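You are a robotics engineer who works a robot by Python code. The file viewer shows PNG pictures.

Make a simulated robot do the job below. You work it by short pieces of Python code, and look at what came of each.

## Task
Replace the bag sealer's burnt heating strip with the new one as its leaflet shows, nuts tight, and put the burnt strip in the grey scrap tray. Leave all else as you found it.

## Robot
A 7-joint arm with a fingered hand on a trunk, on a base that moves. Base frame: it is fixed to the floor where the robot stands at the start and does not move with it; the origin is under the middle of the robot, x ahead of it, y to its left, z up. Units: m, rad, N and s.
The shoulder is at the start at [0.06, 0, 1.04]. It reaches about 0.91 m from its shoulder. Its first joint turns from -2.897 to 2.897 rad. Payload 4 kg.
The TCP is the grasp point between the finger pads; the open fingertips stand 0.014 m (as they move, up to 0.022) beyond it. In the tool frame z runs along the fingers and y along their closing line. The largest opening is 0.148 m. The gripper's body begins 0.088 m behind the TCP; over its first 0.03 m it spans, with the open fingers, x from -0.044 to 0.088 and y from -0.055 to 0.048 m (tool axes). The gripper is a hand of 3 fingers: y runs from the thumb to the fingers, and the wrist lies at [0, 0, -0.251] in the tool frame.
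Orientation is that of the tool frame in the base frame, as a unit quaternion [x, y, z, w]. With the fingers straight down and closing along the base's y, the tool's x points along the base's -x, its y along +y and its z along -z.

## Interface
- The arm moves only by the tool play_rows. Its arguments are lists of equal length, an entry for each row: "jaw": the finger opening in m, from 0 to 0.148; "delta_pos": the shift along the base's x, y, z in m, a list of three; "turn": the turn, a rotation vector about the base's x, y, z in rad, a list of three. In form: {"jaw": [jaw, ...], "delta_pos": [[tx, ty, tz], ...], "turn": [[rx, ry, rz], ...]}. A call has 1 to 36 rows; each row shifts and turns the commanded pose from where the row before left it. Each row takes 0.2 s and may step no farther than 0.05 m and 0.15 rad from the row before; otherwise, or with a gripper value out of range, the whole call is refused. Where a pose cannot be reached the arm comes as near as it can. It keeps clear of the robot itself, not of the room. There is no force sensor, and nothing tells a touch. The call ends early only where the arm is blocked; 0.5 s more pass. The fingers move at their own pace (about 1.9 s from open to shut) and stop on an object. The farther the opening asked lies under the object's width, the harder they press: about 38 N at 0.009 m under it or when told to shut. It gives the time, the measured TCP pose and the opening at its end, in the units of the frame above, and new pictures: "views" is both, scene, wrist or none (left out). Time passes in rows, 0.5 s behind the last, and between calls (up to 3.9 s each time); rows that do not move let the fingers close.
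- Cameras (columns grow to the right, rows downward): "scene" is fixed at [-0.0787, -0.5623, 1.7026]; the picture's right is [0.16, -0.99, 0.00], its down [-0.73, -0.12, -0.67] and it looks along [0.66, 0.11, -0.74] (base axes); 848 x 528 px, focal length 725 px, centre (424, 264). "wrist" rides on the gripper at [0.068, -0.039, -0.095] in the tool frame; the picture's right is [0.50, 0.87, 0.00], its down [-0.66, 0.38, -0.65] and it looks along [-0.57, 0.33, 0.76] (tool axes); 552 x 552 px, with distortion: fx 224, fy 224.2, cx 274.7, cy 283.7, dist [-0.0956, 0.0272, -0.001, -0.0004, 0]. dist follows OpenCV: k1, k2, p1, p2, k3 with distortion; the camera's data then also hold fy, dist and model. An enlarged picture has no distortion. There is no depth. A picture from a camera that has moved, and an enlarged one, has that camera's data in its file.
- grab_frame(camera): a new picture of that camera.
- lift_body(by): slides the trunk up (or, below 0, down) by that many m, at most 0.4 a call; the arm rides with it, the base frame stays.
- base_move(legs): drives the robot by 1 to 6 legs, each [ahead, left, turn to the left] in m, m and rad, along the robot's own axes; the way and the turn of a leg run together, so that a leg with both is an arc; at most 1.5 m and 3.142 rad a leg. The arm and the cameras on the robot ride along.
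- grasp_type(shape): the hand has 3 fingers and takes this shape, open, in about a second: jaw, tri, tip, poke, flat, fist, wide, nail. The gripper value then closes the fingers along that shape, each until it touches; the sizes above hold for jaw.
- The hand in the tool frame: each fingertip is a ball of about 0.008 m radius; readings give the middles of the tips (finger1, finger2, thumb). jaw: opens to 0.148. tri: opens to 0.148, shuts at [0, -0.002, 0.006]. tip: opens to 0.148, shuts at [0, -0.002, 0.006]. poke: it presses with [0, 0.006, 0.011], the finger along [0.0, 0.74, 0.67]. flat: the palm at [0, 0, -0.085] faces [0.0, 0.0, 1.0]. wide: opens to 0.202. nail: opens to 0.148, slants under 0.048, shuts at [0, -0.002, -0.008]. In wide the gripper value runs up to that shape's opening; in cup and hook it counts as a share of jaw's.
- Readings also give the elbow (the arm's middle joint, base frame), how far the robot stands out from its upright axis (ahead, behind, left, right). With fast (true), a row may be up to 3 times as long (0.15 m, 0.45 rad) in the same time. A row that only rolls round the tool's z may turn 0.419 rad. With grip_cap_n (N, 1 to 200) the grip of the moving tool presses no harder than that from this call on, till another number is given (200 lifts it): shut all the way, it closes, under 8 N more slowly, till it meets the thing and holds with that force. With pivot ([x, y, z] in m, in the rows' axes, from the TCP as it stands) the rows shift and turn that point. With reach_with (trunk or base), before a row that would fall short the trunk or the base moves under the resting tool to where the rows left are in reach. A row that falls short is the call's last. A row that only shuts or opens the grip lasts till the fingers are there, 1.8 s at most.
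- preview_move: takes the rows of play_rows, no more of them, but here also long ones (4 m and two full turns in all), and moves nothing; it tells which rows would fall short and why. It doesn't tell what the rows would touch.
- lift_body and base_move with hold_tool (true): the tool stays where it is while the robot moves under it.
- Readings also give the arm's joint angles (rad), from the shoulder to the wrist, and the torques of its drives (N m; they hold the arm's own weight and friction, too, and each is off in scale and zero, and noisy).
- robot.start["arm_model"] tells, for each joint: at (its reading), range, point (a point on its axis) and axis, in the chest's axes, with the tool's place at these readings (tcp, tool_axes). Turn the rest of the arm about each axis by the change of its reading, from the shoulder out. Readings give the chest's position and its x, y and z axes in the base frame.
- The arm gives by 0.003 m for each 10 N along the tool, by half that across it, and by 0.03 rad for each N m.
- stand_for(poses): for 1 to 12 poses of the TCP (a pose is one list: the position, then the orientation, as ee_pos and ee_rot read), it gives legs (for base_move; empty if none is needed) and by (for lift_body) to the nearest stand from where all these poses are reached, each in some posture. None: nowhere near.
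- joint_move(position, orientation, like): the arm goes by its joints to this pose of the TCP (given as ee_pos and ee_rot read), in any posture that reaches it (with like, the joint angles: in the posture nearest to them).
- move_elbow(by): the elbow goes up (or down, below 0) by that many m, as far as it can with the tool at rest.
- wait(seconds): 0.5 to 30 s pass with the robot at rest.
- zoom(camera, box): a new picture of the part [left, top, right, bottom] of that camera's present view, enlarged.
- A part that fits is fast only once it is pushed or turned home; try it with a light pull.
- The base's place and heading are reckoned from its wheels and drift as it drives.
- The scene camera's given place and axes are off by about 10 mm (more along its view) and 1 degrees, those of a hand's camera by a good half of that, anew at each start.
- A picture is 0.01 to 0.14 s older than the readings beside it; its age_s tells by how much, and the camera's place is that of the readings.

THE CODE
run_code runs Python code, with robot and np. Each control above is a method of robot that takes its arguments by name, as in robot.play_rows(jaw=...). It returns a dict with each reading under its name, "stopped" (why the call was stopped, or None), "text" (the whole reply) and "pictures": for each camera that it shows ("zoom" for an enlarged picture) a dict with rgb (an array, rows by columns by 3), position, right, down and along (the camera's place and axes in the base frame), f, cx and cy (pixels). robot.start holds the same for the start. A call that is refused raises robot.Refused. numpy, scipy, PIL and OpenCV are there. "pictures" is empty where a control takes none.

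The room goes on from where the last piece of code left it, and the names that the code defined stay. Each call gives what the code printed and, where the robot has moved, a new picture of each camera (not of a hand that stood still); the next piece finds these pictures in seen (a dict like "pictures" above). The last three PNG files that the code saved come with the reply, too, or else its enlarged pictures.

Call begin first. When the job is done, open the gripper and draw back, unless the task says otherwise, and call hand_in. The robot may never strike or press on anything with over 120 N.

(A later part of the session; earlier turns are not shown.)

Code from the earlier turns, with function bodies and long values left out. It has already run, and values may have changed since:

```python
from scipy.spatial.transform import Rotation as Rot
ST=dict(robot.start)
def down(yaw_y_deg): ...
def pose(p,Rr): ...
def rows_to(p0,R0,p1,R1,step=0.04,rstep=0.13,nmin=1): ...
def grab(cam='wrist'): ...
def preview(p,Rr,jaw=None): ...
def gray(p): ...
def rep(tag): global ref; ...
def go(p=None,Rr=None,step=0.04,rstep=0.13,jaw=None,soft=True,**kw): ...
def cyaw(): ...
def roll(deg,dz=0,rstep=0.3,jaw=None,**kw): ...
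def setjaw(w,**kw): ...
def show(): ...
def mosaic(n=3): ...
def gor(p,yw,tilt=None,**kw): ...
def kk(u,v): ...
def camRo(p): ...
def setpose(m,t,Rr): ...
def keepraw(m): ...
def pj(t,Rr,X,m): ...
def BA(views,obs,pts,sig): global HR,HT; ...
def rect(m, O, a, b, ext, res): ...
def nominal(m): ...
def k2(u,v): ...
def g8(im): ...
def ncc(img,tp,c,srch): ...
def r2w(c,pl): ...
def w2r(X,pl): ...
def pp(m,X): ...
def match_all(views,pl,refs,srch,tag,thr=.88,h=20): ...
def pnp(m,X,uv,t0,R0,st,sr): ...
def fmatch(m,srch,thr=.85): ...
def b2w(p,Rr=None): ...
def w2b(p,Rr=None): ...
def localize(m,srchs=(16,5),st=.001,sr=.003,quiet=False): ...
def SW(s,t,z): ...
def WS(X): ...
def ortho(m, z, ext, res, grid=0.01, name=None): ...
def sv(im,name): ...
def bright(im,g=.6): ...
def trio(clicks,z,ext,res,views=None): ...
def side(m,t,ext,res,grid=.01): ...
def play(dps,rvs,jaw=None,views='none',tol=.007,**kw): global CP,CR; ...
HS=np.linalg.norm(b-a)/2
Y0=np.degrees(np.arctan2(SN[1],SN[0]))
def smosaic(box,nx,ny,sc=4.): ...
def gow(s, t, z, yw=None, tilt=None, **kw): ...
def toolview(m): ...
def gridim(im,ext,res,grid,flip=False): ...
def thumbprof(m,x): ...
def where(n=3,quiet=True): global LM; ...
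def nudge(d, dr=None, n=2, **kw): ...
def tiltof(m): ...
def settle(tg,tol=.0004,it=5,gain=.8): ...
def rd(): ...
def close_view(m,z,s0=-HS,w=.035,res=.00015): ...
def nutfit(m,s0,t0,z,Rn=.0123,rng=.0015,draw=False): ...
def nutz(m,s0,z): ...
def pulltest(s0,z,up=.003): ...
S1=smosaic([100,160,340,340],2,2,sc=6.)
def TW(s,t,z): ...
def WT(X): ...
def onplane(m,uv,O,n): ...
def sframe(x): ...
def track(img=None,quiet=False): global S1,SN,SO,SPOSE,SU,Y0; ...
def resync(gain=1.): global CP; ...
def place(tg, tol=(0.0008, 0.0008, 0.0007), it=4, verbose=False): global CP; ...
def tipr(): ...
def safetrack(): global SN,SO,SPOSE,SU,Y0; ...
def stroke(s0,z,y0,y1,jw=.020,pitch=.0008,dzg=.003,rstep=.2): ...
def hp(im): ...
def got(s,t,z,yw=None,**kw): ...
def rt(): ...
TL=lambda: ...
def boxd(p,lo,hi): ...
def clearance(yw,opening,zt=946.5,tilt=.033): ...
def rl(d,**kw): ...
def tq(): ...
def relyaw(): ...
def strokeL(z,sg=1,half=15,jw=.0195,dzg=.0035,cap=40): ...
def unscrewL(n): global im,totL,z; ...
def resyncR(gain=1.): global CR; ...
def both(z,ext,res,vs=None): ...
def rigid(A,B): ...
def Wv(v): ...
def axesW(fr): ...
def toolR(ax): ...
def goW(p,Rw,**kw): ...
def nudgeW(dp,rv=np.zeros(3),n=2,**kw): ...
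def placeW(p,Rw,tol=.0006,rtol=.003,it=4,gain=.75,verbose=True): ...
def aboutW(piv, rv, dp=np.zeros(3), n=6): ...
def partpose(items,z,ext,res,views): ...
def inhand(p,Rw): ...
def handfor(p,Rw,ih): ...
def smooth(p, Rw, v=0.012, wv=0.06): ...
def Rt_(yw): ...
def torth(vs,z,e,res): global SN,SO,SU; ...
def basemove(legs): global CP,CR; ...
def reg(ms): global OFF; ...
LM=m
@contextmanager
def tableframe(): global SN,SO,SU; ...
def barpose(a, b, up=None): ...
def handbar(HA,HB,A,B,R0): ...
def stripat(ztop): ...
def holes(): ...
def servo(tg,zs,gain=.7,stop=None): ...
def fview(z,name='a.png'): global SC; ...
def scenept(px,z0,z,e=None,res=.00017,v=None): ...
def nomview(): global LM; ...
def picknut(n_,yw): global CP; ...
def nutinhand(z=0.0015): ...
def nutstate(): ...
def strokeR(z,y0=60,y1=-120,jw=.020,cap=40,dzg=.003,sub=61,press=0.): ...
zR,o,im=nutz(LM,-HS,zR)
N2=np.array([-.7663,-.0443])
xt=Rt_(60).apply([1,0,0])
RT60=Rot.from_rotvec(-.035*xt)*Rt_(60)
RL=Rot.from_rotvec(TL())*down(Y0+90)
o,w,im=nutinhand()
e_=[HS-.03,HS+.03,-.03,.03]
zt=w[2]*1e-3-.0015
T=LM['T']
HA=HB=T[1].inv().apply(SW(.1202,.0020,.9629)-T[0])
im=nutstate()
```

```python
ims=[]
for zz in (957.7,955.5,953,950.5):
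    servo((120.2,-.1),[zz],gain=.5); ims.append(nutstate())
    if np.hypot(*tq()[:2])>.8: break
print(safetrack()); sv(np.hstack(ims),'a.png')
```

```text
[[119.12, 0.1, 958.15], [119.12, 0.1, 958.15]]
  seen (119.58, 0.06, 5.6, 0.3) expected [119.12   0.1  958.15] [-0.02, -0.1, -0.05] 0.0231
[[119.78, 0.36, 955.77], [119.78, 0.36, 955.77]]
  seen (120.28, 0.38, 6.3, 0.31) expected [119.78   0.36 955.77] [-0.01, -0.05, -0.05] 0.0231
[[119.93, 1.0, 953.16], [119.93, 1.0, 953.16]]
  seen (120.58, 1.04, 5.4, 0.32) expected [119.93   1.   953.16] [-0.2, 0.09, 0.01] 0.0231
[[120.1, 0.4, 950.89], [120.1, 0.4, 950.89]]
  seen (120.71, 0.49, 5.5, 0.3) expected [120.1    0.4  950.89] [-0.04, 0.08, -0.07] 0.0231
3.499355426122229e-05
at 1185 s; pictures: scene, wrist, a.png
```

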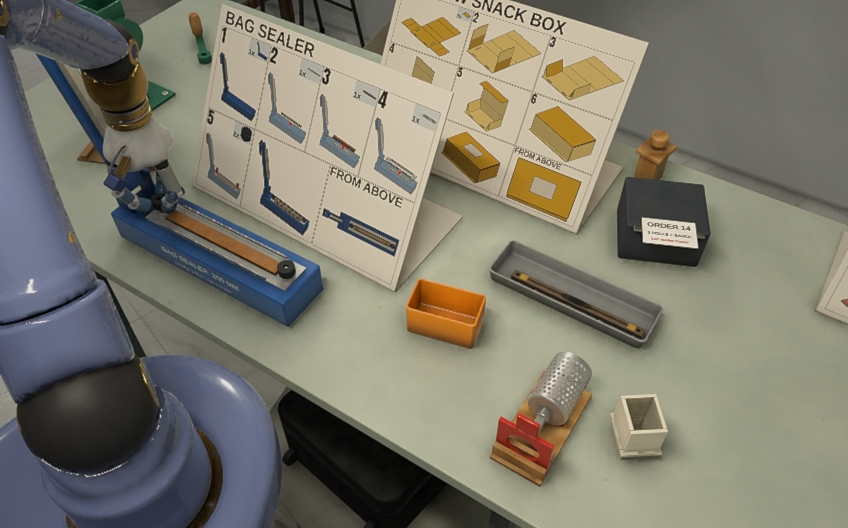

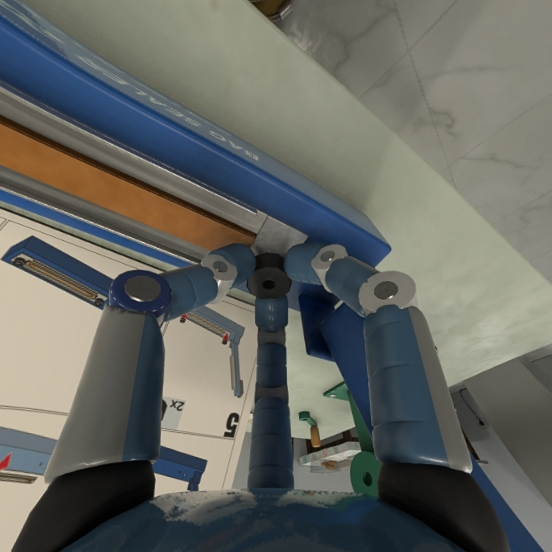

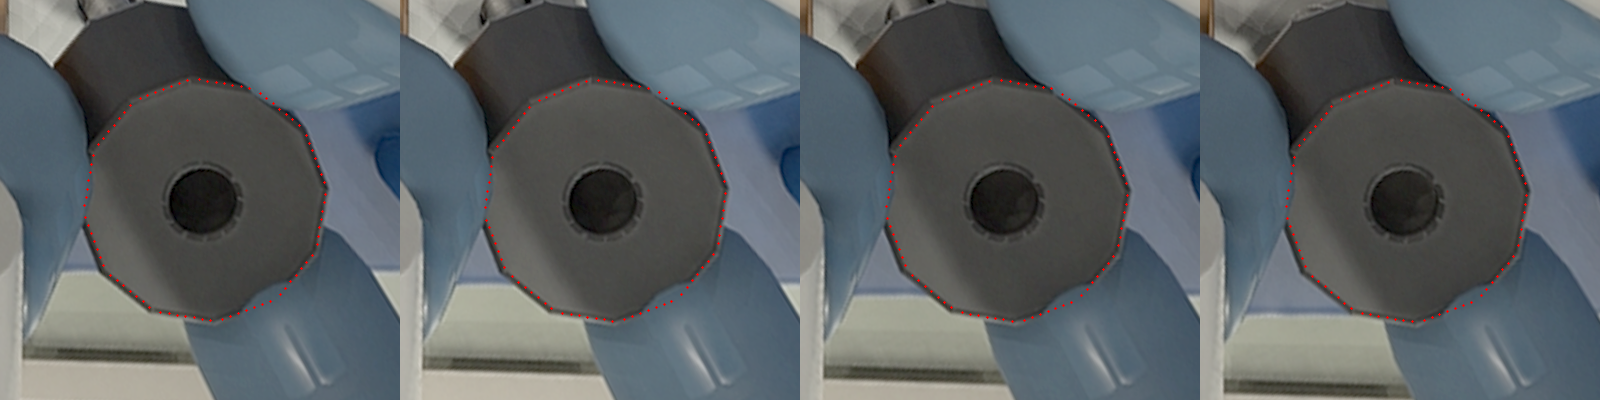

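```python
servo((120.3,0),[948.6],gain=.5); nutstate()
setjaw(.034,grip_cap_n=6); play([[0,0,0]]*2,[[0,0,0]]*2); print(where()*1e3,tq())
zL,o,im=nutz(LM,HS,.947); print(zL,o); print(safetrack())
sv(np.hstack([bright(ortho(v,zL,e_,.00008,grid=.005)) for v in (LM,S1)]),'a.png')
for yw in (70,75,80,90,100,105,110): print(yw,clearance(yw,34),clearance(yw,24))
```

```text
[[119.95, -0.02, 948.86], [119.95, -0.02, 948.86]]
  seen (120.85, 0.96, 6.7, 0.31) expected [119.95  -0.02 948.86] [-0.06, 0.37, -0.01] 0.0241
[120.7651  -2.3116 949.9645] [-0.06, -0.01, -0.04]
0.9465394772283404 (120.56, 0.18, 2.9, 0.37)
1.905232525205964e-05
70 [-4.9 11.5 20.8] [-3.5 12.9 20.8]
75 [-1.2 14.  24. ] [-0.4 15.9 24. ]
80 [ 2.6 16.6 27.3] [ 3.  18.5 27.3]
90 [10. 22. 34.] [10.2 23.  34. ]
100 [ 2.6 16.6 27.3] [ 3.  18.5 27.3]
105 [-1.2 14.  24. ] [-0.4 15.9 24. ]
110 [-4.9 11.5 20.8] [-3.5 12.9 20.8]
at 1188 s; pictures: scene, wrist, a.png
```

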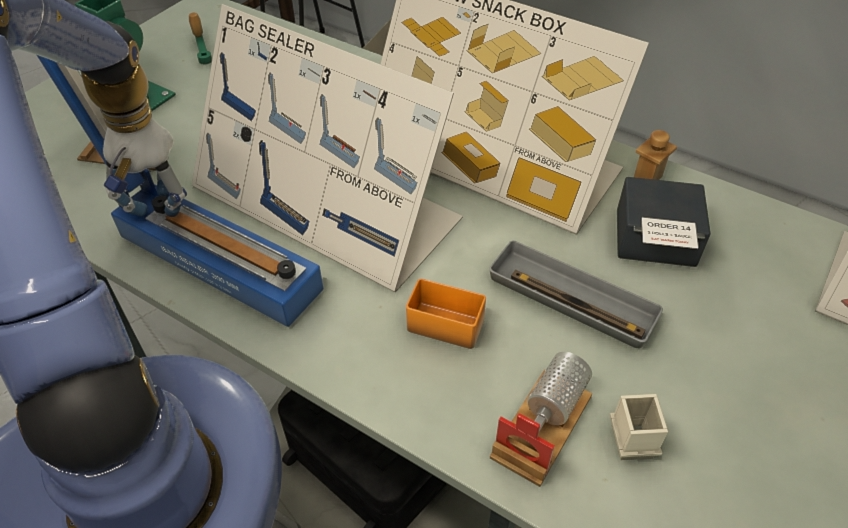

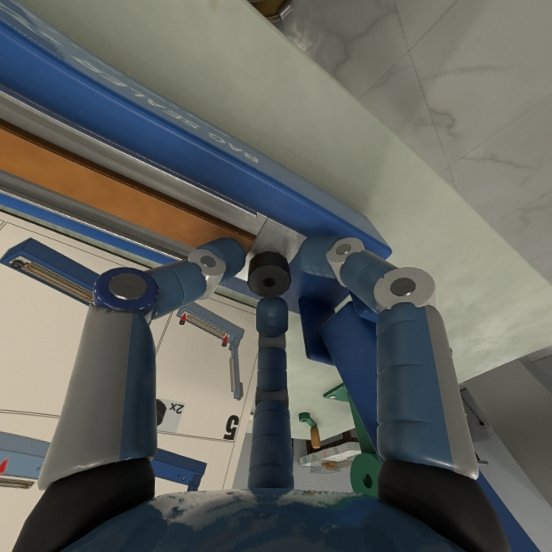

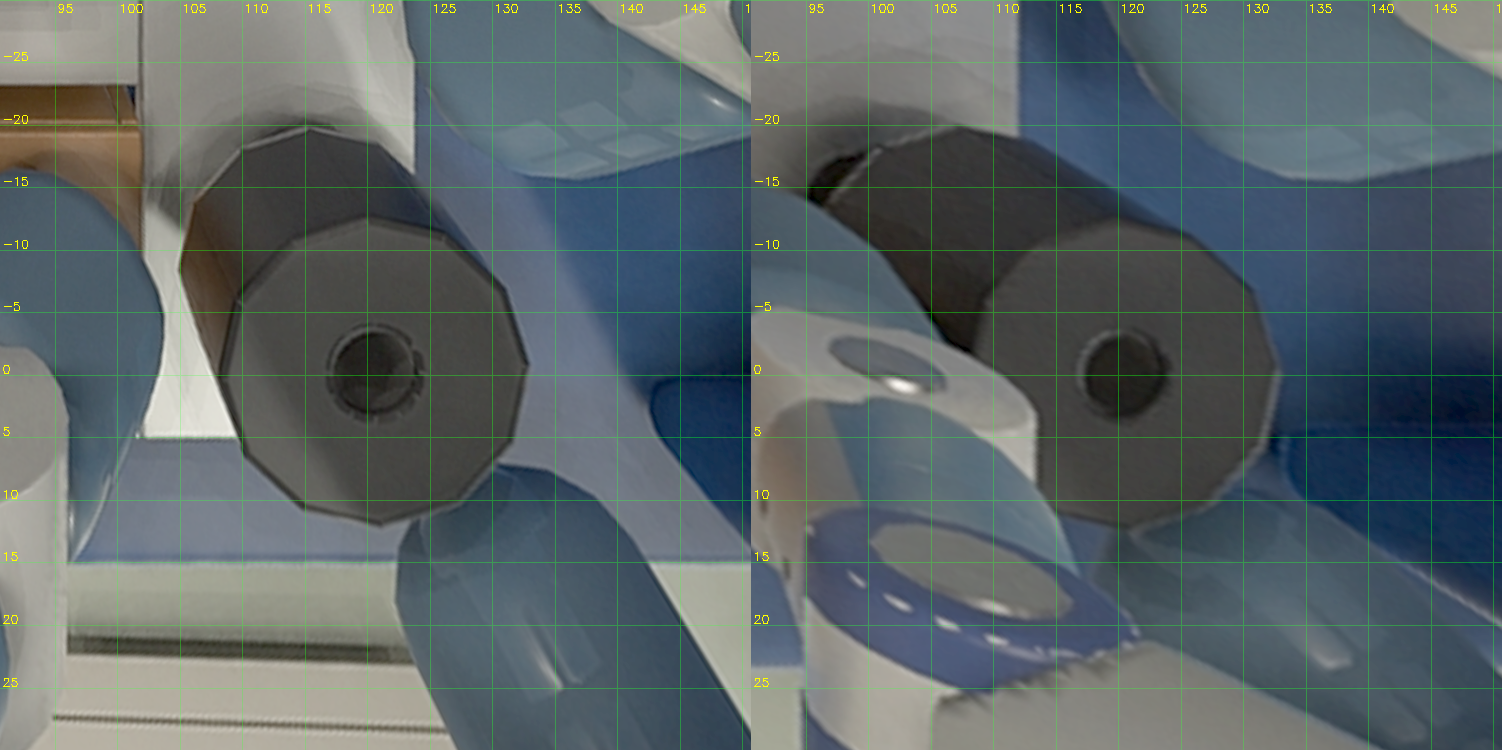

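```python
import time
w=place([HS,0,.9500]); print(w*1e3,tiltof(LM))
totT=0
def screwL(n,stopz=None,**kw):
    global zL,totT,im
    for i in range(n):
        zL,im=strokeL(zL,sg=-1,dzg=.003,**kw); totT+=28.5
        if i%6==5 and safetrack()>.0004: break
        if stopz and zL<stopz: break
        if tq()[2]>.06: print('torque'); break
    print(totT); sv(im,'a.png')
t0=time.time(); screwL(7); print(time.time()-t0)
```

```text
[120.4937  -0.6081 950.1619] (array([ 0.0331, -0.0008]), np.float64(89.56465843189073))
tcp [119.7  -0.  950.1] nut z 946.60 (120.36, 0.23, 2.2, 0.37) tq [-0.07, -0.31, -0.05] [18.1 18.1 18. ] [17.2 17.4 18. ]
tcp [121.   -0.7 949. ] nut z 946.38 (120.34, 0.18, 6.0, 0.35) tq [-0.38, 0.59, -0.02] [17.3 17.1 18.3] [17.3 16.3 16.7]
tcp [120.4   0.2 949.4] nut z 946.51 (120.5, -0.05, 7.2, 0.39) tq [0.68, -0.02, -0.05] [18.  17.5 16.5] [16.3 17.5 16.5]
tcp [120.3  -0.6 949.5] nut z 946.10 (120.46, 0.07, 7.4, 0.35) tq [-0.36, -0.3, 0.01] [15.6 18.1 17.7] [16.3 18.1 18.1]
tcp [120.7  -0.1 949.7] nut z 946.37 (120.34, 0.16, 7.4, 0.37) tq [-0.42, 0.35, -0.02] [16.2 17.4 16.4] [16.2 16.5 16.4]
tcp [120.   -0.6 949.4] nut z 945.93 (120.16, 0.31, 8.8, 0.34) tq [0.48, -0.46, 0.02] [16.  16.8 17.8] [16.  16.8 17.8]
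tcp [119.8  -0.  949. ] nut z 945.83 (120.09, 0.53, 10.7, 0.36) tq [0.24, -0.89, -0.02] [17.1 17.8 17.5] [17.1 16.6 17.5]
199.5
130.75820112228394
at 1232 s; pictures: scene, wrist, a.png
```

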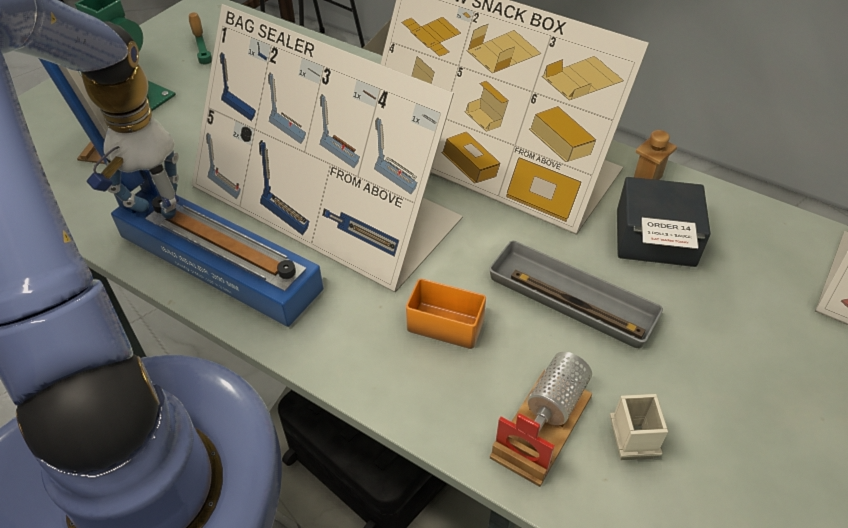

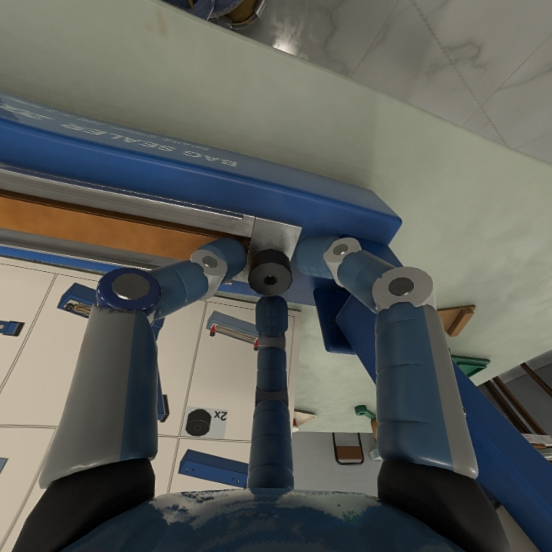

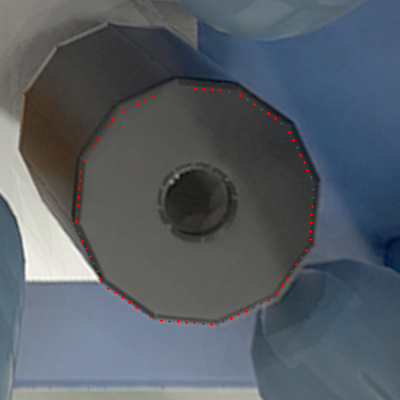

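```python
screwL(18,stopz=.9433)
```

```text
tcp [121.3   0.3 949.3] nut z 946.35 (120.5, 0.08, 9.8, 0.41) tq [-0.59, 0.5, 0.04] [16.7 17.6 17.4] [17.6 17.6 17. ]
tcp [120.2  -0.7 949.5] nut z 946.08 (120.31, 0.35, 9.8, 0.38) tq [0.05, -0.31, -0.02] [16.2 17.4 17.2] [16.7 17.4 17.2]
tcp [120.2   0.3 948.5] nut z 945.63 (120.17, 0.51, 15.4, 0.37) tq [-0.37, 0.58, 0.01] [17.5 16.6 16.6] [17.5 16.  16.6]
tcp [120.5   0.3 948.9] nut z 945.84 (120.3, 0.14, 18.6, 0.38) tq [0.55, 0.81, 0.03] [17.7 17.  17.1] [17.7 17.  17.1]
tcp [121.2  -0.  949. ] nut z 945.76 (120.46, 0.15, 20.1, 0.4) tq [-0.12, -0.32, -0.06] [16.9 16.7 17.2] [16.9 16.7 17.5]
tcp [120.1  -0.8 949.6] nut z 945.69 (120.44, 0.37, 22.6, 0.37) tq [0.07, -0.01, 0.02] [17.4 17.2 17.1] [17.4 17.2 17.1]
tcp [119.7  -0.9 948.4] nut z 945.55 (120.39, 0.24, 23.4, 0.36) tq [-0.14, -0.55, -0.04] [16.2 19.  16.8] [16.9 19.  16.8]
tcp [120.7  -0.6 948. ] nut z 945.43 (120.38, 0.23, 27.4, 0.37) tq [-0.59, -0.26, 0.04] [15.9 17.9 17.5] [16.7 17.9 17.5]
tcp [119.7  -0.5 948.1] nut z 945.43 (120.43, 0.16, 27.9, 0.37) tq [-0.05, 0.49, -0.04] [16.4 18.3 16.5] [17.1 17.5 16.7]
tcp [121.4  -0.6 947.6] nut z 945.43 (120.45, 0.15, 27.1, 0.37) tq [0.07, 0.39, -0.04] [16.3 17.9 18.3] [16.  17.6 18.3]
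tcp [120.6  -0.8 948.2] nut z 945.02 (120.1, 0.36, 2.9, 0.36) tq [-0.06, 0.74, -0.04] [17.  17.9 18.5] [16.4 18.  18.5]
tcp [122.1   0.6 948.1] nut z 945.31 (120.36, 0.19, 4.1, 0.43) tq [0.48, 0.47, -0.04] [17.3 16.1 17.7] [17.3 16.  17.7]
tcp [120.7   0.3 947.8] nut z 945.02 (120.23, 0.36, 5.1, 0.37) tq [0.0, -0.3, 0.02] [16.6 17.2 17.6] [16.6 17.2 17.6]
tcp [120.7   0.8 947.9] nut z 945.17 (120.28, 0.25, 8.1, 0.36) tq [-0.28, 0.41, -0.09] [17.8 17.5 17.6] [17.8 17.5 17.6]
tcp [120.6  -0.4 948.3] nut z 945.07 (120.64, 0.02, 8.2, 0.37) tq [0.2, -0.07, 0.01] [16.5 16.3 17.1] [16.5 16.3 16.8]
tcp [120.7   0.  947.9] nut z 944.94 (120.39, 0.06, 8.4, 0.36) tq [0.22, -0.28, -0.05] [16.9 18.3 16.7] [17.3 16.3 16.7]
tcp [121.1   0.2 947.9] nut z 945.08 (120.55, 0.02, 8.8, 0.41) tq [-0.42, 0.37, -0.04] [15.7 16.7 17.4] [15.7 16.7 16.9]
tcp [120.7   0.  947.9] nut z 944.78 (120.65, 0.22, 9.9, 0.36) tq [0.09, -0.14, -0.02] [16.  16.9 17.9] [16.  15.8 16.9]
712.5
at 1337 s; pictures: scene, wrist, a.png
```

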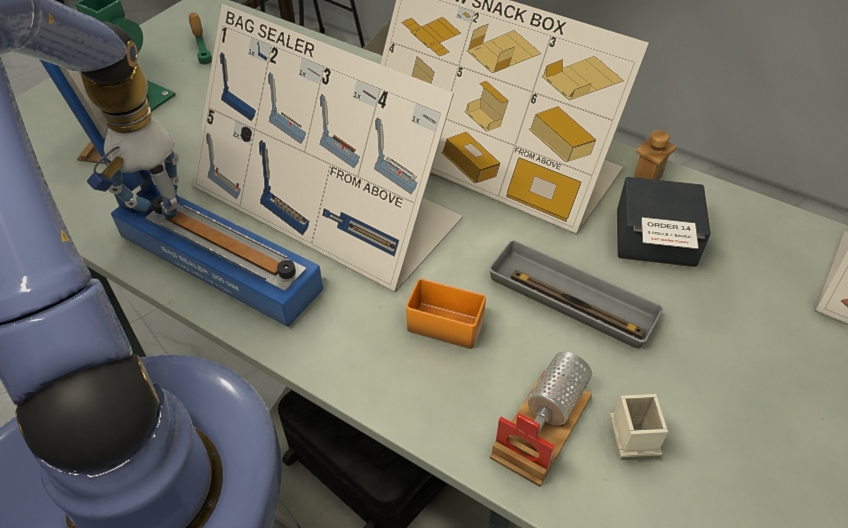

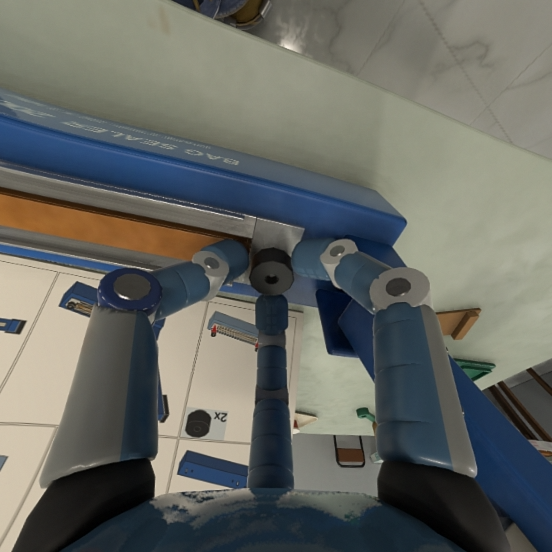

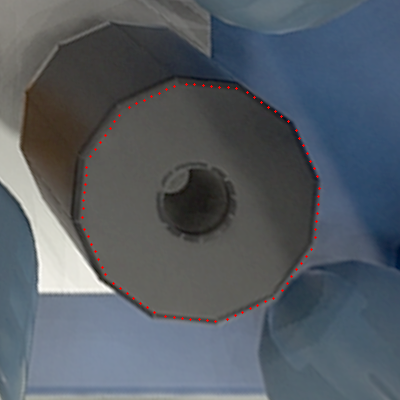

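```python
screwL(20,stopz=.9429)
```

```text
tcp [120.6   0.4 947.6] nut z 944.83 (120.58, -0.13, 9.2, 0.38) tq [0.0, 0.48, -0.06] [17.1 18.6 16.1] [17.2 18.7 16.1]
tcp [120.3   0.3 947.1] nut z 944.43 (120.27, 0.3, 9.9, 0.34) tq [-0.4, 0.22, 0.01] [17.6 17.2 17.2] [17.6 17.2 17.2]
tcp [120.1   0.7 947.9] nut z 944.75 (120.53, 0.3, 9.4, 0.36) tq [0.16, 0.12, -0.04] [17.6 16.9 16.5] [17.6 16.9 18.1]
tcp [121.3   0.1 947.5] nut z 944.48 (120.52, 0.19, 10.6, 0.42) tq [0.1, 0.43, -0.01] [17.8 16.3 17.9] [17.8 16.5 17.9]
tcp [121.3   0.2 947.1] nut z 944.43 (120.51, 0.15, 11.8, 0.36) tq [-0.11, 0.59, -0.06] [16.3 16.  17.7] [16.3 17.2 17.3]
tcp [120.6  -0.2 947.3] nut z 944.33 (120.32, 0.28, 11.0, 0.36) tq [0.2, -0.72, -0.07] [16.8 18.5 18.1] [16.8 17.5 18.4]
tcp [120.    0.1 947.4] nut z 944.06 (120.3, 0.35, 13.3, 0.37) tq [-0.35, -0.5, -0.04] [16.8 17.7 15.7] [16.8 17.7 17.3]
tcp [119.8   0.  947.8] nut z 944.06 (120.36, 0.23, 13.2, 0.35) tq [0.53, 0.03, -0.08] [17.9 18.  16.6] [17.1 18.  16.6]
tcp [121.2  -0.1 946.1] nut z 944.00 (120.38, 0.11, 14.3, 0.38) tq [-0.21, 0.03, 0.02] [17.7 17.  17.7] [16.6 17.  17.7]
tcp [120.7   0.8 946.5] nut z 943.98 (120.37, 0.23, 18.2, 0.38) tq [-0.18, -0.23, -0.04] [17.3 16.8 16.3] [16.8 16.9 17.7]
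tcp [121.4   0.5 947.6] nut z 944.04 (120.36, 0.2, 21.4, 0.42) tq [0.4, 0.61, 0.01] [17.3 16.5 17.8] [17.6 16.5 17. ]
tcp [120.4   0.1 946.3] nut z 943.68 (120.45, 0.37, 21.7, 0.37) tq [0.07, -0.96, 0.02] [17.3 17.5 16.4] [17.3 17.1 16.4]
tcp [120.7   0.3 946.9] nut z 943.55 (120.27, 0.31, 24.7, 0.41) tq [-0.25, 0.7, -0.02] [17.8 16.5 17.3] [16.5 16.5 17.3]
tcp [120.6   0.4 946.2] nut z 943.63 (120.35, 0.21, 24.7, 0.41) tq [0.15, 0.54, 0.01] [17.5 17.2 16.2] [17.1 16.9 17.9]
tcp [120.6   0.2 945.8] nut z 943.53 (120.37, 0.24, 24.2, 0.4) tq [-0.42, -0.55, 0.0] [16.7 17.  16.3] [16.7 17.  16.3]
tcp [120.8   0.4 946.2] nut z 943.46 (120.39, 0.21, 24.1, 0.39) tq [-0.39, 0.57, 0.06] [16.7 16.3 16.3] [16.7 16.3 16.3]
tcp [119.8  -0.3 945.7] nut z 943.28 (120.37, 0.27, 23.9, 0.38) tq [-0.04, 0.15, -0.03] [16.3 18.2 18.2] [16.3 17.5 16.3]
tcp [120.5   0.8 947.4] nut z 943.29 (120.34, 0.24, 27.0, 0.43) tq [-0.03, -0.53, -0.04] [17.8 17.7 16.7] [17.8 15.9 16.7]
tcp [120.7  -0.3 946.1] nut z 943.28 (120.45, 0.13, 28.4, 0.41) tq [0.03, -0.2, -0.04] [16.4 17.  17.4] [17.5 17.  18.4]
tcp [121.4   0.8 946. ] nut z 943.24 (120.33, 0.27, 28.8, 0.43) tq [0.73, 0.22, 0.06] [16.9 15.3 17.1] [16.8 16.3 17.1]
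1282.5
at 1455 s; pictures: scene, wrist, a.png
```

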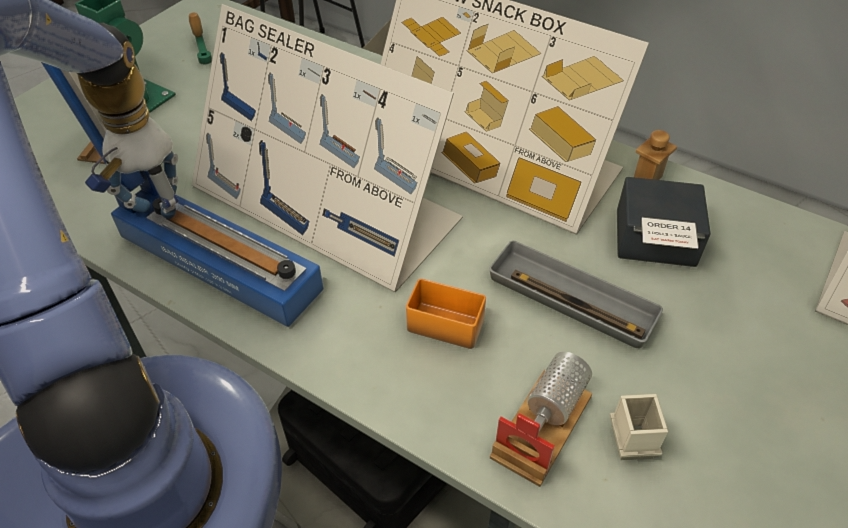

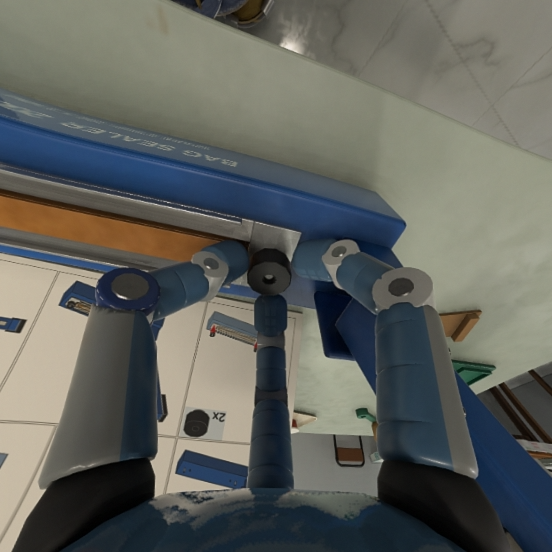

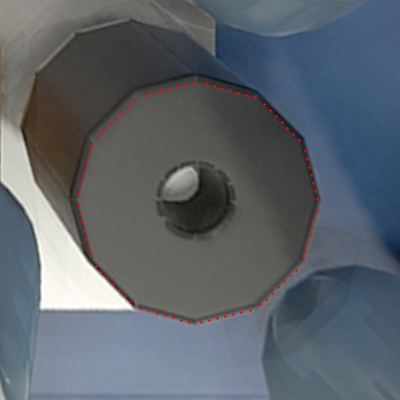

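```python
def strokeL2(z,half=10,jw=.0195,cap=40,zt_=.9471,rstep=.12):
    rl(90+half-relyaw(),rstep=.15)
    w=place([HS,0,zt_],tol=(.0008,.0008,.0007),it=4)
    z,o,im=nutz(LM,HS,z)
    if o[3]<.28 or np.hypot(o[0]-HS*1e3,o[1])>2: raise RuntimeError('nut lost %s'%(o,))
    setjaw(jw,grip_cap_n=cap); r0=tipr(); t0_=tq()
    if r0.min()<12.5 or r0.max()>23: setjaw(.034); raise RuntimeError('odd grip %s'%r0)
    rl(-2*half,rstep=rstep); t_=tq(); r1=tipr(); setjaw(.034)
    print('tcp',np.round(w*1e3,1),'nut z %.2f'%(z*1e3),o,'tq',t0_,t_,np.round(r0,1),np.round(r1,1))
    if np.hypot(t_[0],t_[1])>1.7: raise RuntimeError('side load')
    return z,o,t_,im
prev=None
for k in range(12):
    zL,o,t_,im=strokeL2(zL)
    if t_[2]>.1: break
    if prev is not None:
        d=(prev-o[2])%30
        if d<8 or d>27: print('not turning',d); break
    prev=o[2]
print(safetrack()); sv(im,'a.png')
```

```text
tcp [120.8   0.2 946.6] nut z 943.01 (120.37, 0.33, 25.0, 0.44) tq [-0.27, -0.08, -0.05] [-0.09, 0.55, -0.03] [17.6 15.9 18.2] [17.  16.9 18.2]
tcp [120.8   0.3 947.9] nut z 943.23 (120.49, -0.01, 10.6, 0.43) tq [0.07, -0.27, -0.04] [-0.06, -0.31, -0.07] [16.9 17.9 18. ] [17.6 17.9 17.1]
tcp [121.4   0.8 947.5] nut z 943.10 (120.49, 0.12, 25.4, 0.45) tq [-0.12, 0.05, -0.02] [0.03, 0.7, 0.04] [17.7 17.  16. ] [17.7 17.5 16. ]
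tcp [119.8  -0.2 947. ] nut z 943.06 (120.53, 0.08, 8.5, 0.4) tq [-0.1, -0.15, -0.02] [0.01, -0.19, -0.02] [17.9 17.3 16.2] [17.9 17.3 16.6]
tcp [121.2  -0.3 947. ] nut z 943.03 (120.52, 0.09, 20.1, 0.47) tq [0.12, 0.2, -0.03] [0.06, 0.65, 0.07] [16.9 16.8 17.6] [16.5 16.4 17.4]
tcp [119.8  -0.1 947.1] nut z 942.80 (120.37, 0.23, 13.9, 0.43) tq [-0.12, 0.36, -0.05] [0.35, 0.48, 0.03] [17.4 17.8 16.9] [17.8 17.  16.9]
not turning 6.200000000000001
6.95784327679422e-06
at 1488 s; pictures: scene, wrist, a.png
```

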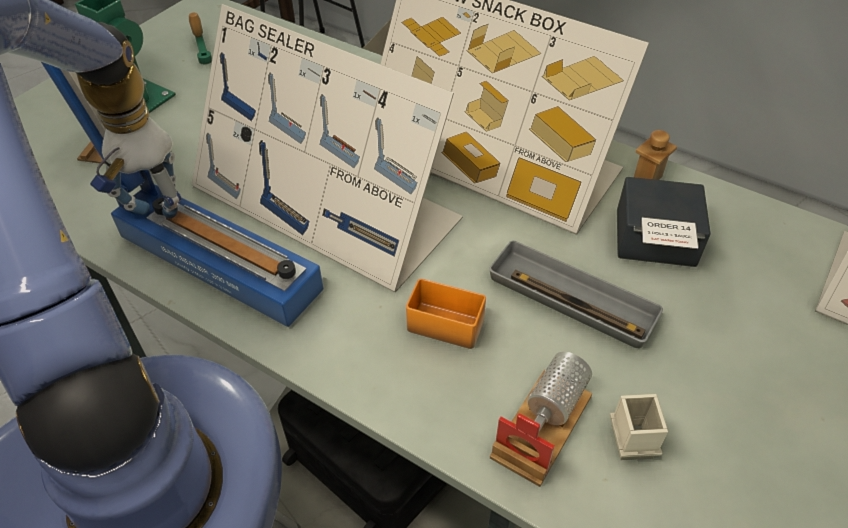

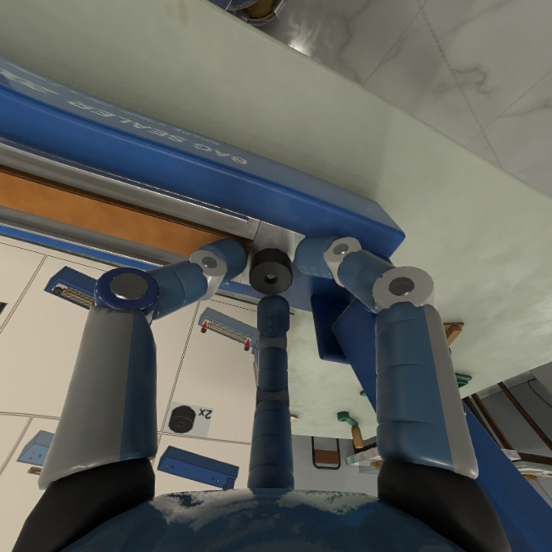

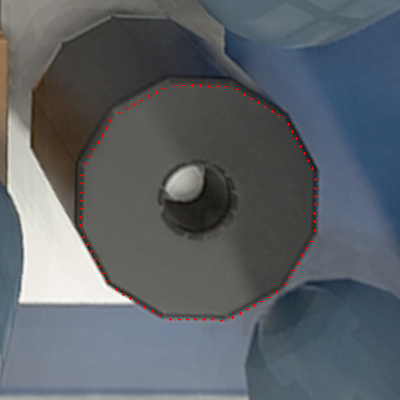

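```python
ims=[]
for k in range(3):
    zL,o,t_,im=strokeL2(zL,half=11,jw=.0165,cap=45,rstep=.08); ims.append(im)
    if safetrack()>.0004 or t_[2]>.17: break
rl(90-relyaw(),rstep=.15); where(); zL,o,im=nutz(LM,HS,zL); print(zL,o); ims.append(im); sv(np.hstack(ims),'a.png')
```

```text
tcp [120.3   0.3 946.9] nut z 942.76 (120.4, 0.17, 2.7, 0.42) tq [-0.27, 0.24, -0.04] [-0.13, 0.72, 0.07] [16.1 16.8 16.4] [17.3 15.9 16.1]
tcp [120.9  -0.  946.7] nut z 942.77 (120.48, 0.1, 18.7, 0.45) tq [0.07, -0.54, -0.07] [0.14, 0.54, 0.13] [15.7 17.1 16.2] [15.8 16.2 16. ]
tcp [120.3   0.4 946.7] nut z 942.92 (120.46, 0.07, 5.6, 0.42) tq [0.19, 0.27, -0.04] [0.58, -0.22, 0.1] [17.8 16.5 16.1] [16.7 16.1 16.1]
0.9427135678273378 (120.88, 0.0, 4.5, 0.46)
at 1507 s; pictures: scene, wrist, a.png
```

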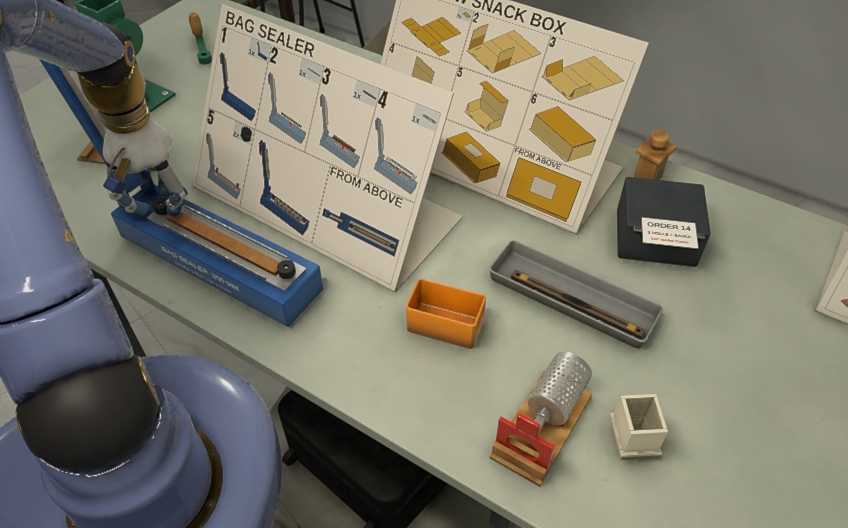

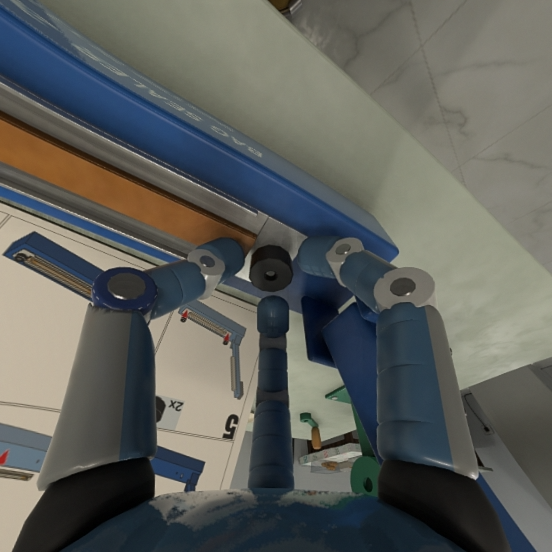

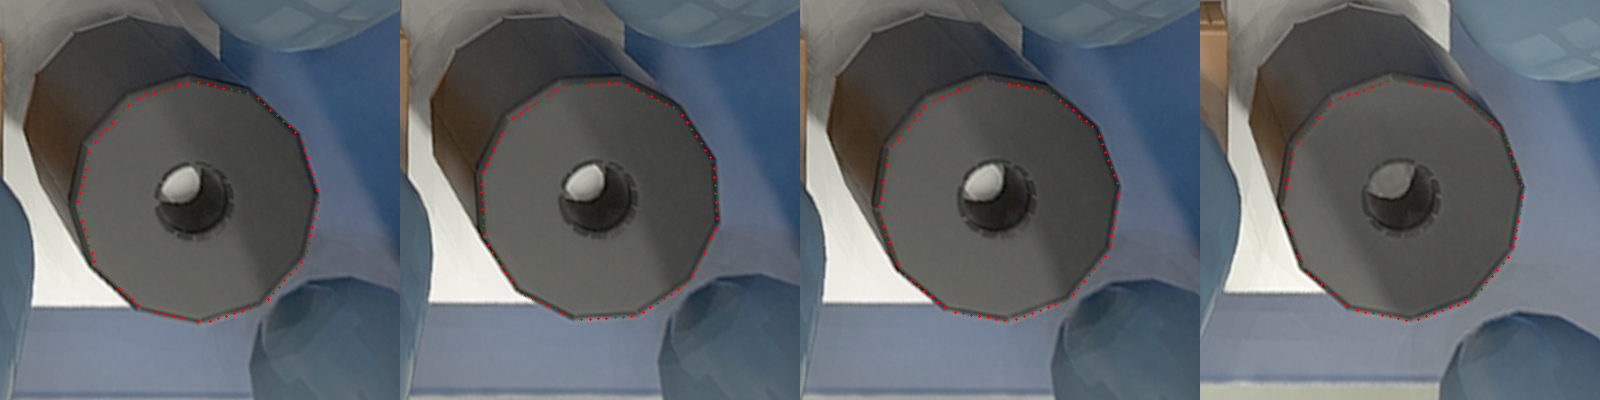

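```python
ims=[]
for k in range(3):
    zL,o,t_,im=strokeL2(zL,half=11,jw=.014,cap=45,rstep=.08,zt_=.9469); ims.append(im)
    if safetrack()>.0004 or t_[2]>.25: break
rl(90-relyaw(),rstep=.15); where(); zL,o,im=nutz(LM,HS,zL); print(zL,o); ims.append(im); sv(np.hstack(ims),'a.png')
```

```text
tcp [120.9   0.2 946.6] nut z 942.76 (120.19, 0.31, 4.4, 0.43) tq [0.53, 0.11, -0.02] [0.44, -0.14, 0.1] [17.5 16.  15.9] [16.2 16.4 15.9]
tcp [120.4   0.1 946.7] nut z 942.83 (120.49, 0.07, 4.4, 0.43) tq [0.3, 0.32, -0.02] [0.41, -0.25, 0.02] [16.9 16.1 16. ] [16.2 17.1 15.1]
tcp [120.   -0.2 947.5] nut z 942.77 (120.27, 0.32, 4.5, 0.41) tq [0.05, 0.56, 0.0] [0.53, -0.14, 0.11] [16.6 17.2 17.4] [16.1 16.9 15.7]
0.9426550324683834 (120.55, 0.04, 4.0, 0.43)
at 1527 s; pictures: scene, wrist, a.png
```

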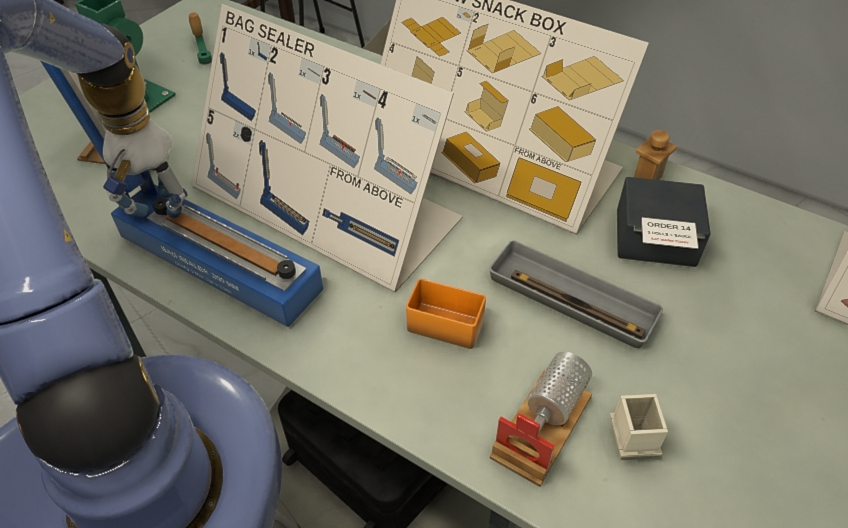

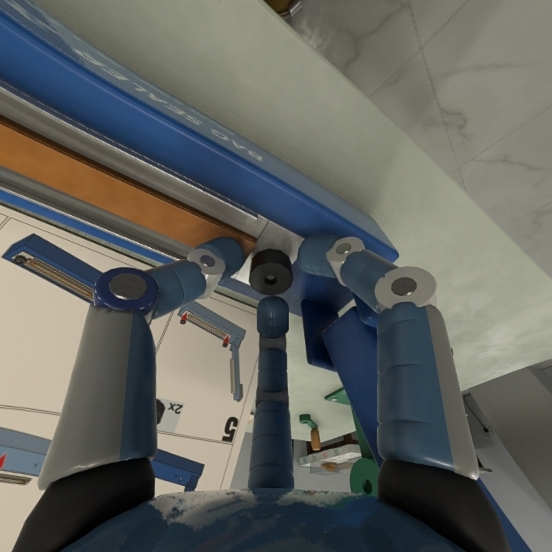

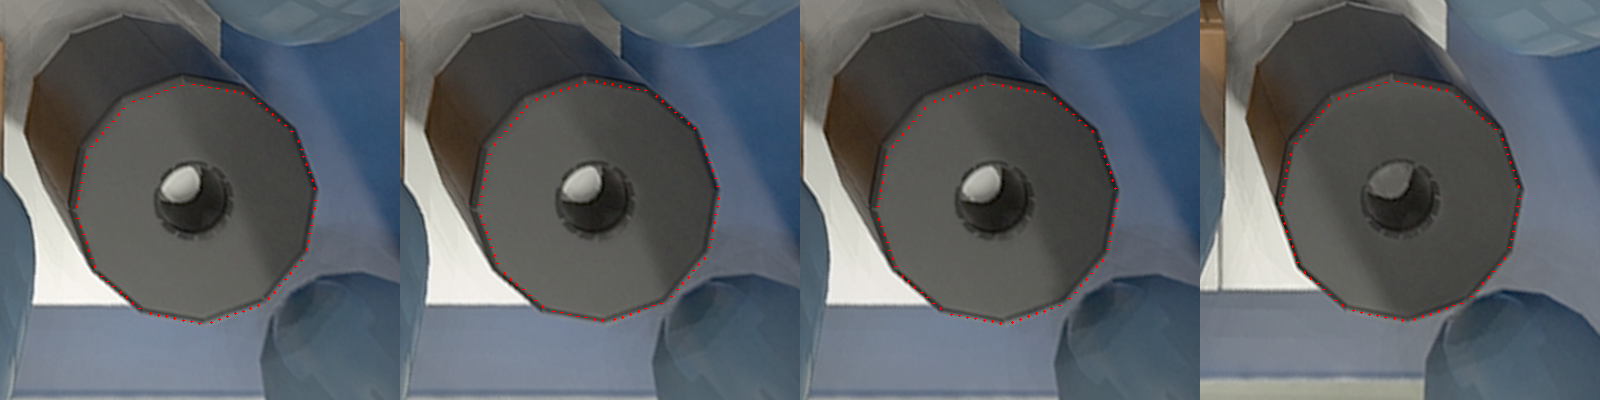

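```python
nudge([0,0,.019],n=5); smooth(SW(.04,0,.968),RL,v=.015)
smooth(SW(-HS,0,.968),down(Y0+60),v=.02)
gow(-HS,0,.9475,60,step=.005); w=place([-HS,0,.9471]); resyncR(.5)
zR,o,im=nutz(LM,-HS,zR); print(w*1e3,zR,o,tiltof(LM)); sv(im,'a.png')
def strokeR2(z,y0=60,ang=20,jw=.0195,cap=40,zt_=.9471,rstep=.1,sub=1):
    rl(y0-relyaw(),rstep=.15)
    w=place([-HS,0,zt_],tol=(.0008,.0008,.0007),it=4)
    z,o,im=nutz(LM,-HS,z)
    if o[3]<.28 or np.hypot(o[0]+HS*1e3,o[1])>2: raise RuntimeError('nut lost %s'%(o,))
    setjaw(jw,grip_cap_n=cap); r0=tipr(); ts=[tq()]
    if r0.min()<12.5 or r0.max()>23: setjaw(.034); raise RuntimeError('odd grip %s'%r0)
    for k in range(sub):
        rl(-ang/sub,rstep=rstep); t_=tq(); ts.append(t_)
        if np.hypot(t_[0],t_[1])>1.7: break
    r1=tipr(); setjaw(.034)
    print('tcp',np.round(w*1e3,1),'nut z %.2f'%(z*1e3),o,'tq',ts,np.round(r0,1),np.round(r1,1))
    if np.hypot(t_[0],t_[1])>1.7: raise RuntimeError('side load')
    return z,o,t_,im
prev=None
for k in range(8):
    zR,o,t_,im=strokeR2(zR)
    if t_[2]>.1: break
    if prev is not None:
        d=(prev-o[2])%30
        if d<8 or d>27: print('not turning',d); break
    prev=o[2]
print(safetrack())
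```

```text
[-121.1317    0.4768  947.0342] 0.9428909360989052 (-120.99, -0.02, 12.7, 0.42) (array([-0.0343,  0.0071]), np.float64(59.61045838373391))
tcp [-121.2    0.4  947.2] nut z 942.88 (-121.0, -0.02, 13.0, 0.41) tq [[-0.1, 0.02, -0.08], [0.31, 0.29, 0.09]] [17.4 18.4 16. ] [18.9 17.1 16.8]
tcp [-120.3    0.2  947.2] nut z 942.98 (-120.75, -0.02, 2.3, 0.42) tq [[-0.17, -0.07, -0.06], [-0.18, 0.53, 0.05]] [17.3 18.3 16.9] [18.1 17.3 16.9]
tcp [-121.3    0.2  947.5] nut z 942.88 (-120.79, -0.01, 24.9, 0.43) tq [[-0.31, -0.24, -0.04], [0.01, -0.2, 0.1]] [18.  17.2 17.1] [18.9 16.6 15.9]
not turning 7.400000000000002
4.8166395104003753e-05
at 1549 s; pictures: scene, wrist, a.png
```

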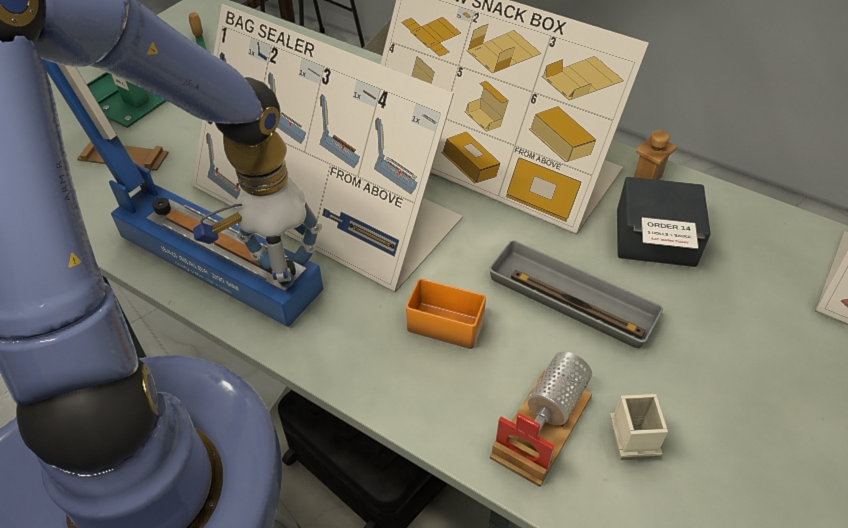

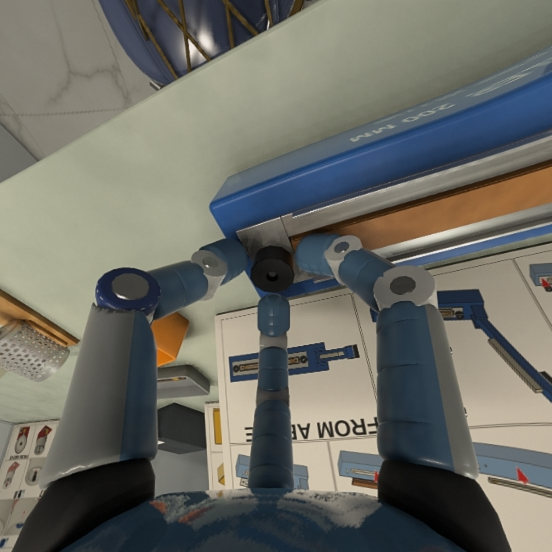

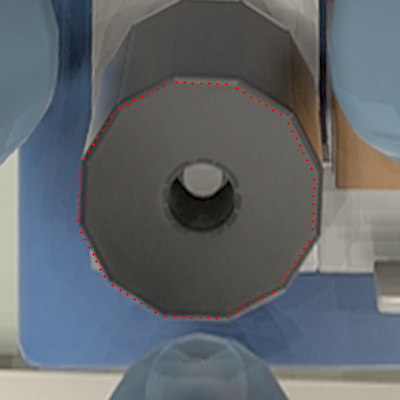

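```python
nudge([0,0,.003],n=2); where(); resyncR(1.); resync(1.); print(tiltof(LM))
smooth(SW(-HS,0,.950),down(Y0+102),v=.004,wv=.12); where(); print(tiltof(LM),relyaw(),ST['joint angles'])
ims=[]
for k in range(3):
    zR,o,t_,im=strokeR2(zR,y0=102,ang=24,jw=.0165,cap=45,zt_=.945,rstep=.07,sub=3); ims.append(im)
    if safetrack()>.0004 or t_[2]>.25: break
rl(95-relyaw(),rstep=.15); where(); zR,o,im=nutz(LM,-HS,zR); print(zR,o,tiltof(LM)); ims.append(im); sv(np.hstack(ims),'a.png')
```

```text
(array([-0.0353, -0.0015]), np.float64(39.80067743114408))
(array([0.0001, 0.0009]), np.float64(101.90622734930906)) 102.00000000000003 [-0.618, 0.304, -0.415, 2.25, 0.209, 0.621, -1.716]
tcp [-120.5    0.4  945.7] nut z 942.98 (-120.67, 0.05, 17.1, 0.42) tq [[-0.03, -0.36, -0.05], [-0.06, -0.09, 0.05], [0.13, -0.27, 0.08], [0.41, -0.89, 0.17]] [16.3 17.6 17. ] [18.  17.1 16.2]
tcp [-120.7    0.1  944.5] nut z 942.85 (-120.77, 0.2, 3.6, 0.38) tq [[-0.07, 0.17, -0.01], [0.0, 0.59, 0.01], [0.08, 0.56, 0.0], [0.15, -0.36, 0.12]] [17.1 16.8 16.2] [15.7 16.5 16.5]
tcp [-120.2   -0.4  945. ] nut z 942.85 (-120.83, 0.13, 3.3, 0.38) tq [[0.09, 0.45, -0.06], [-0.11, 0.66, 0.06], [0.02, 0.77, 0.05], [0.17, -0.78, 0.18]] [17.4 17.2 17. ] [16.3 17.  15.9]
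0.9428568457270835 (-120.82, 0.12, 28.6, 0.4) (array([0.0022, 0.0009]), np.float64(95.00699210541319))
at 1576 s; pictures: scene, wrist, a.png
```

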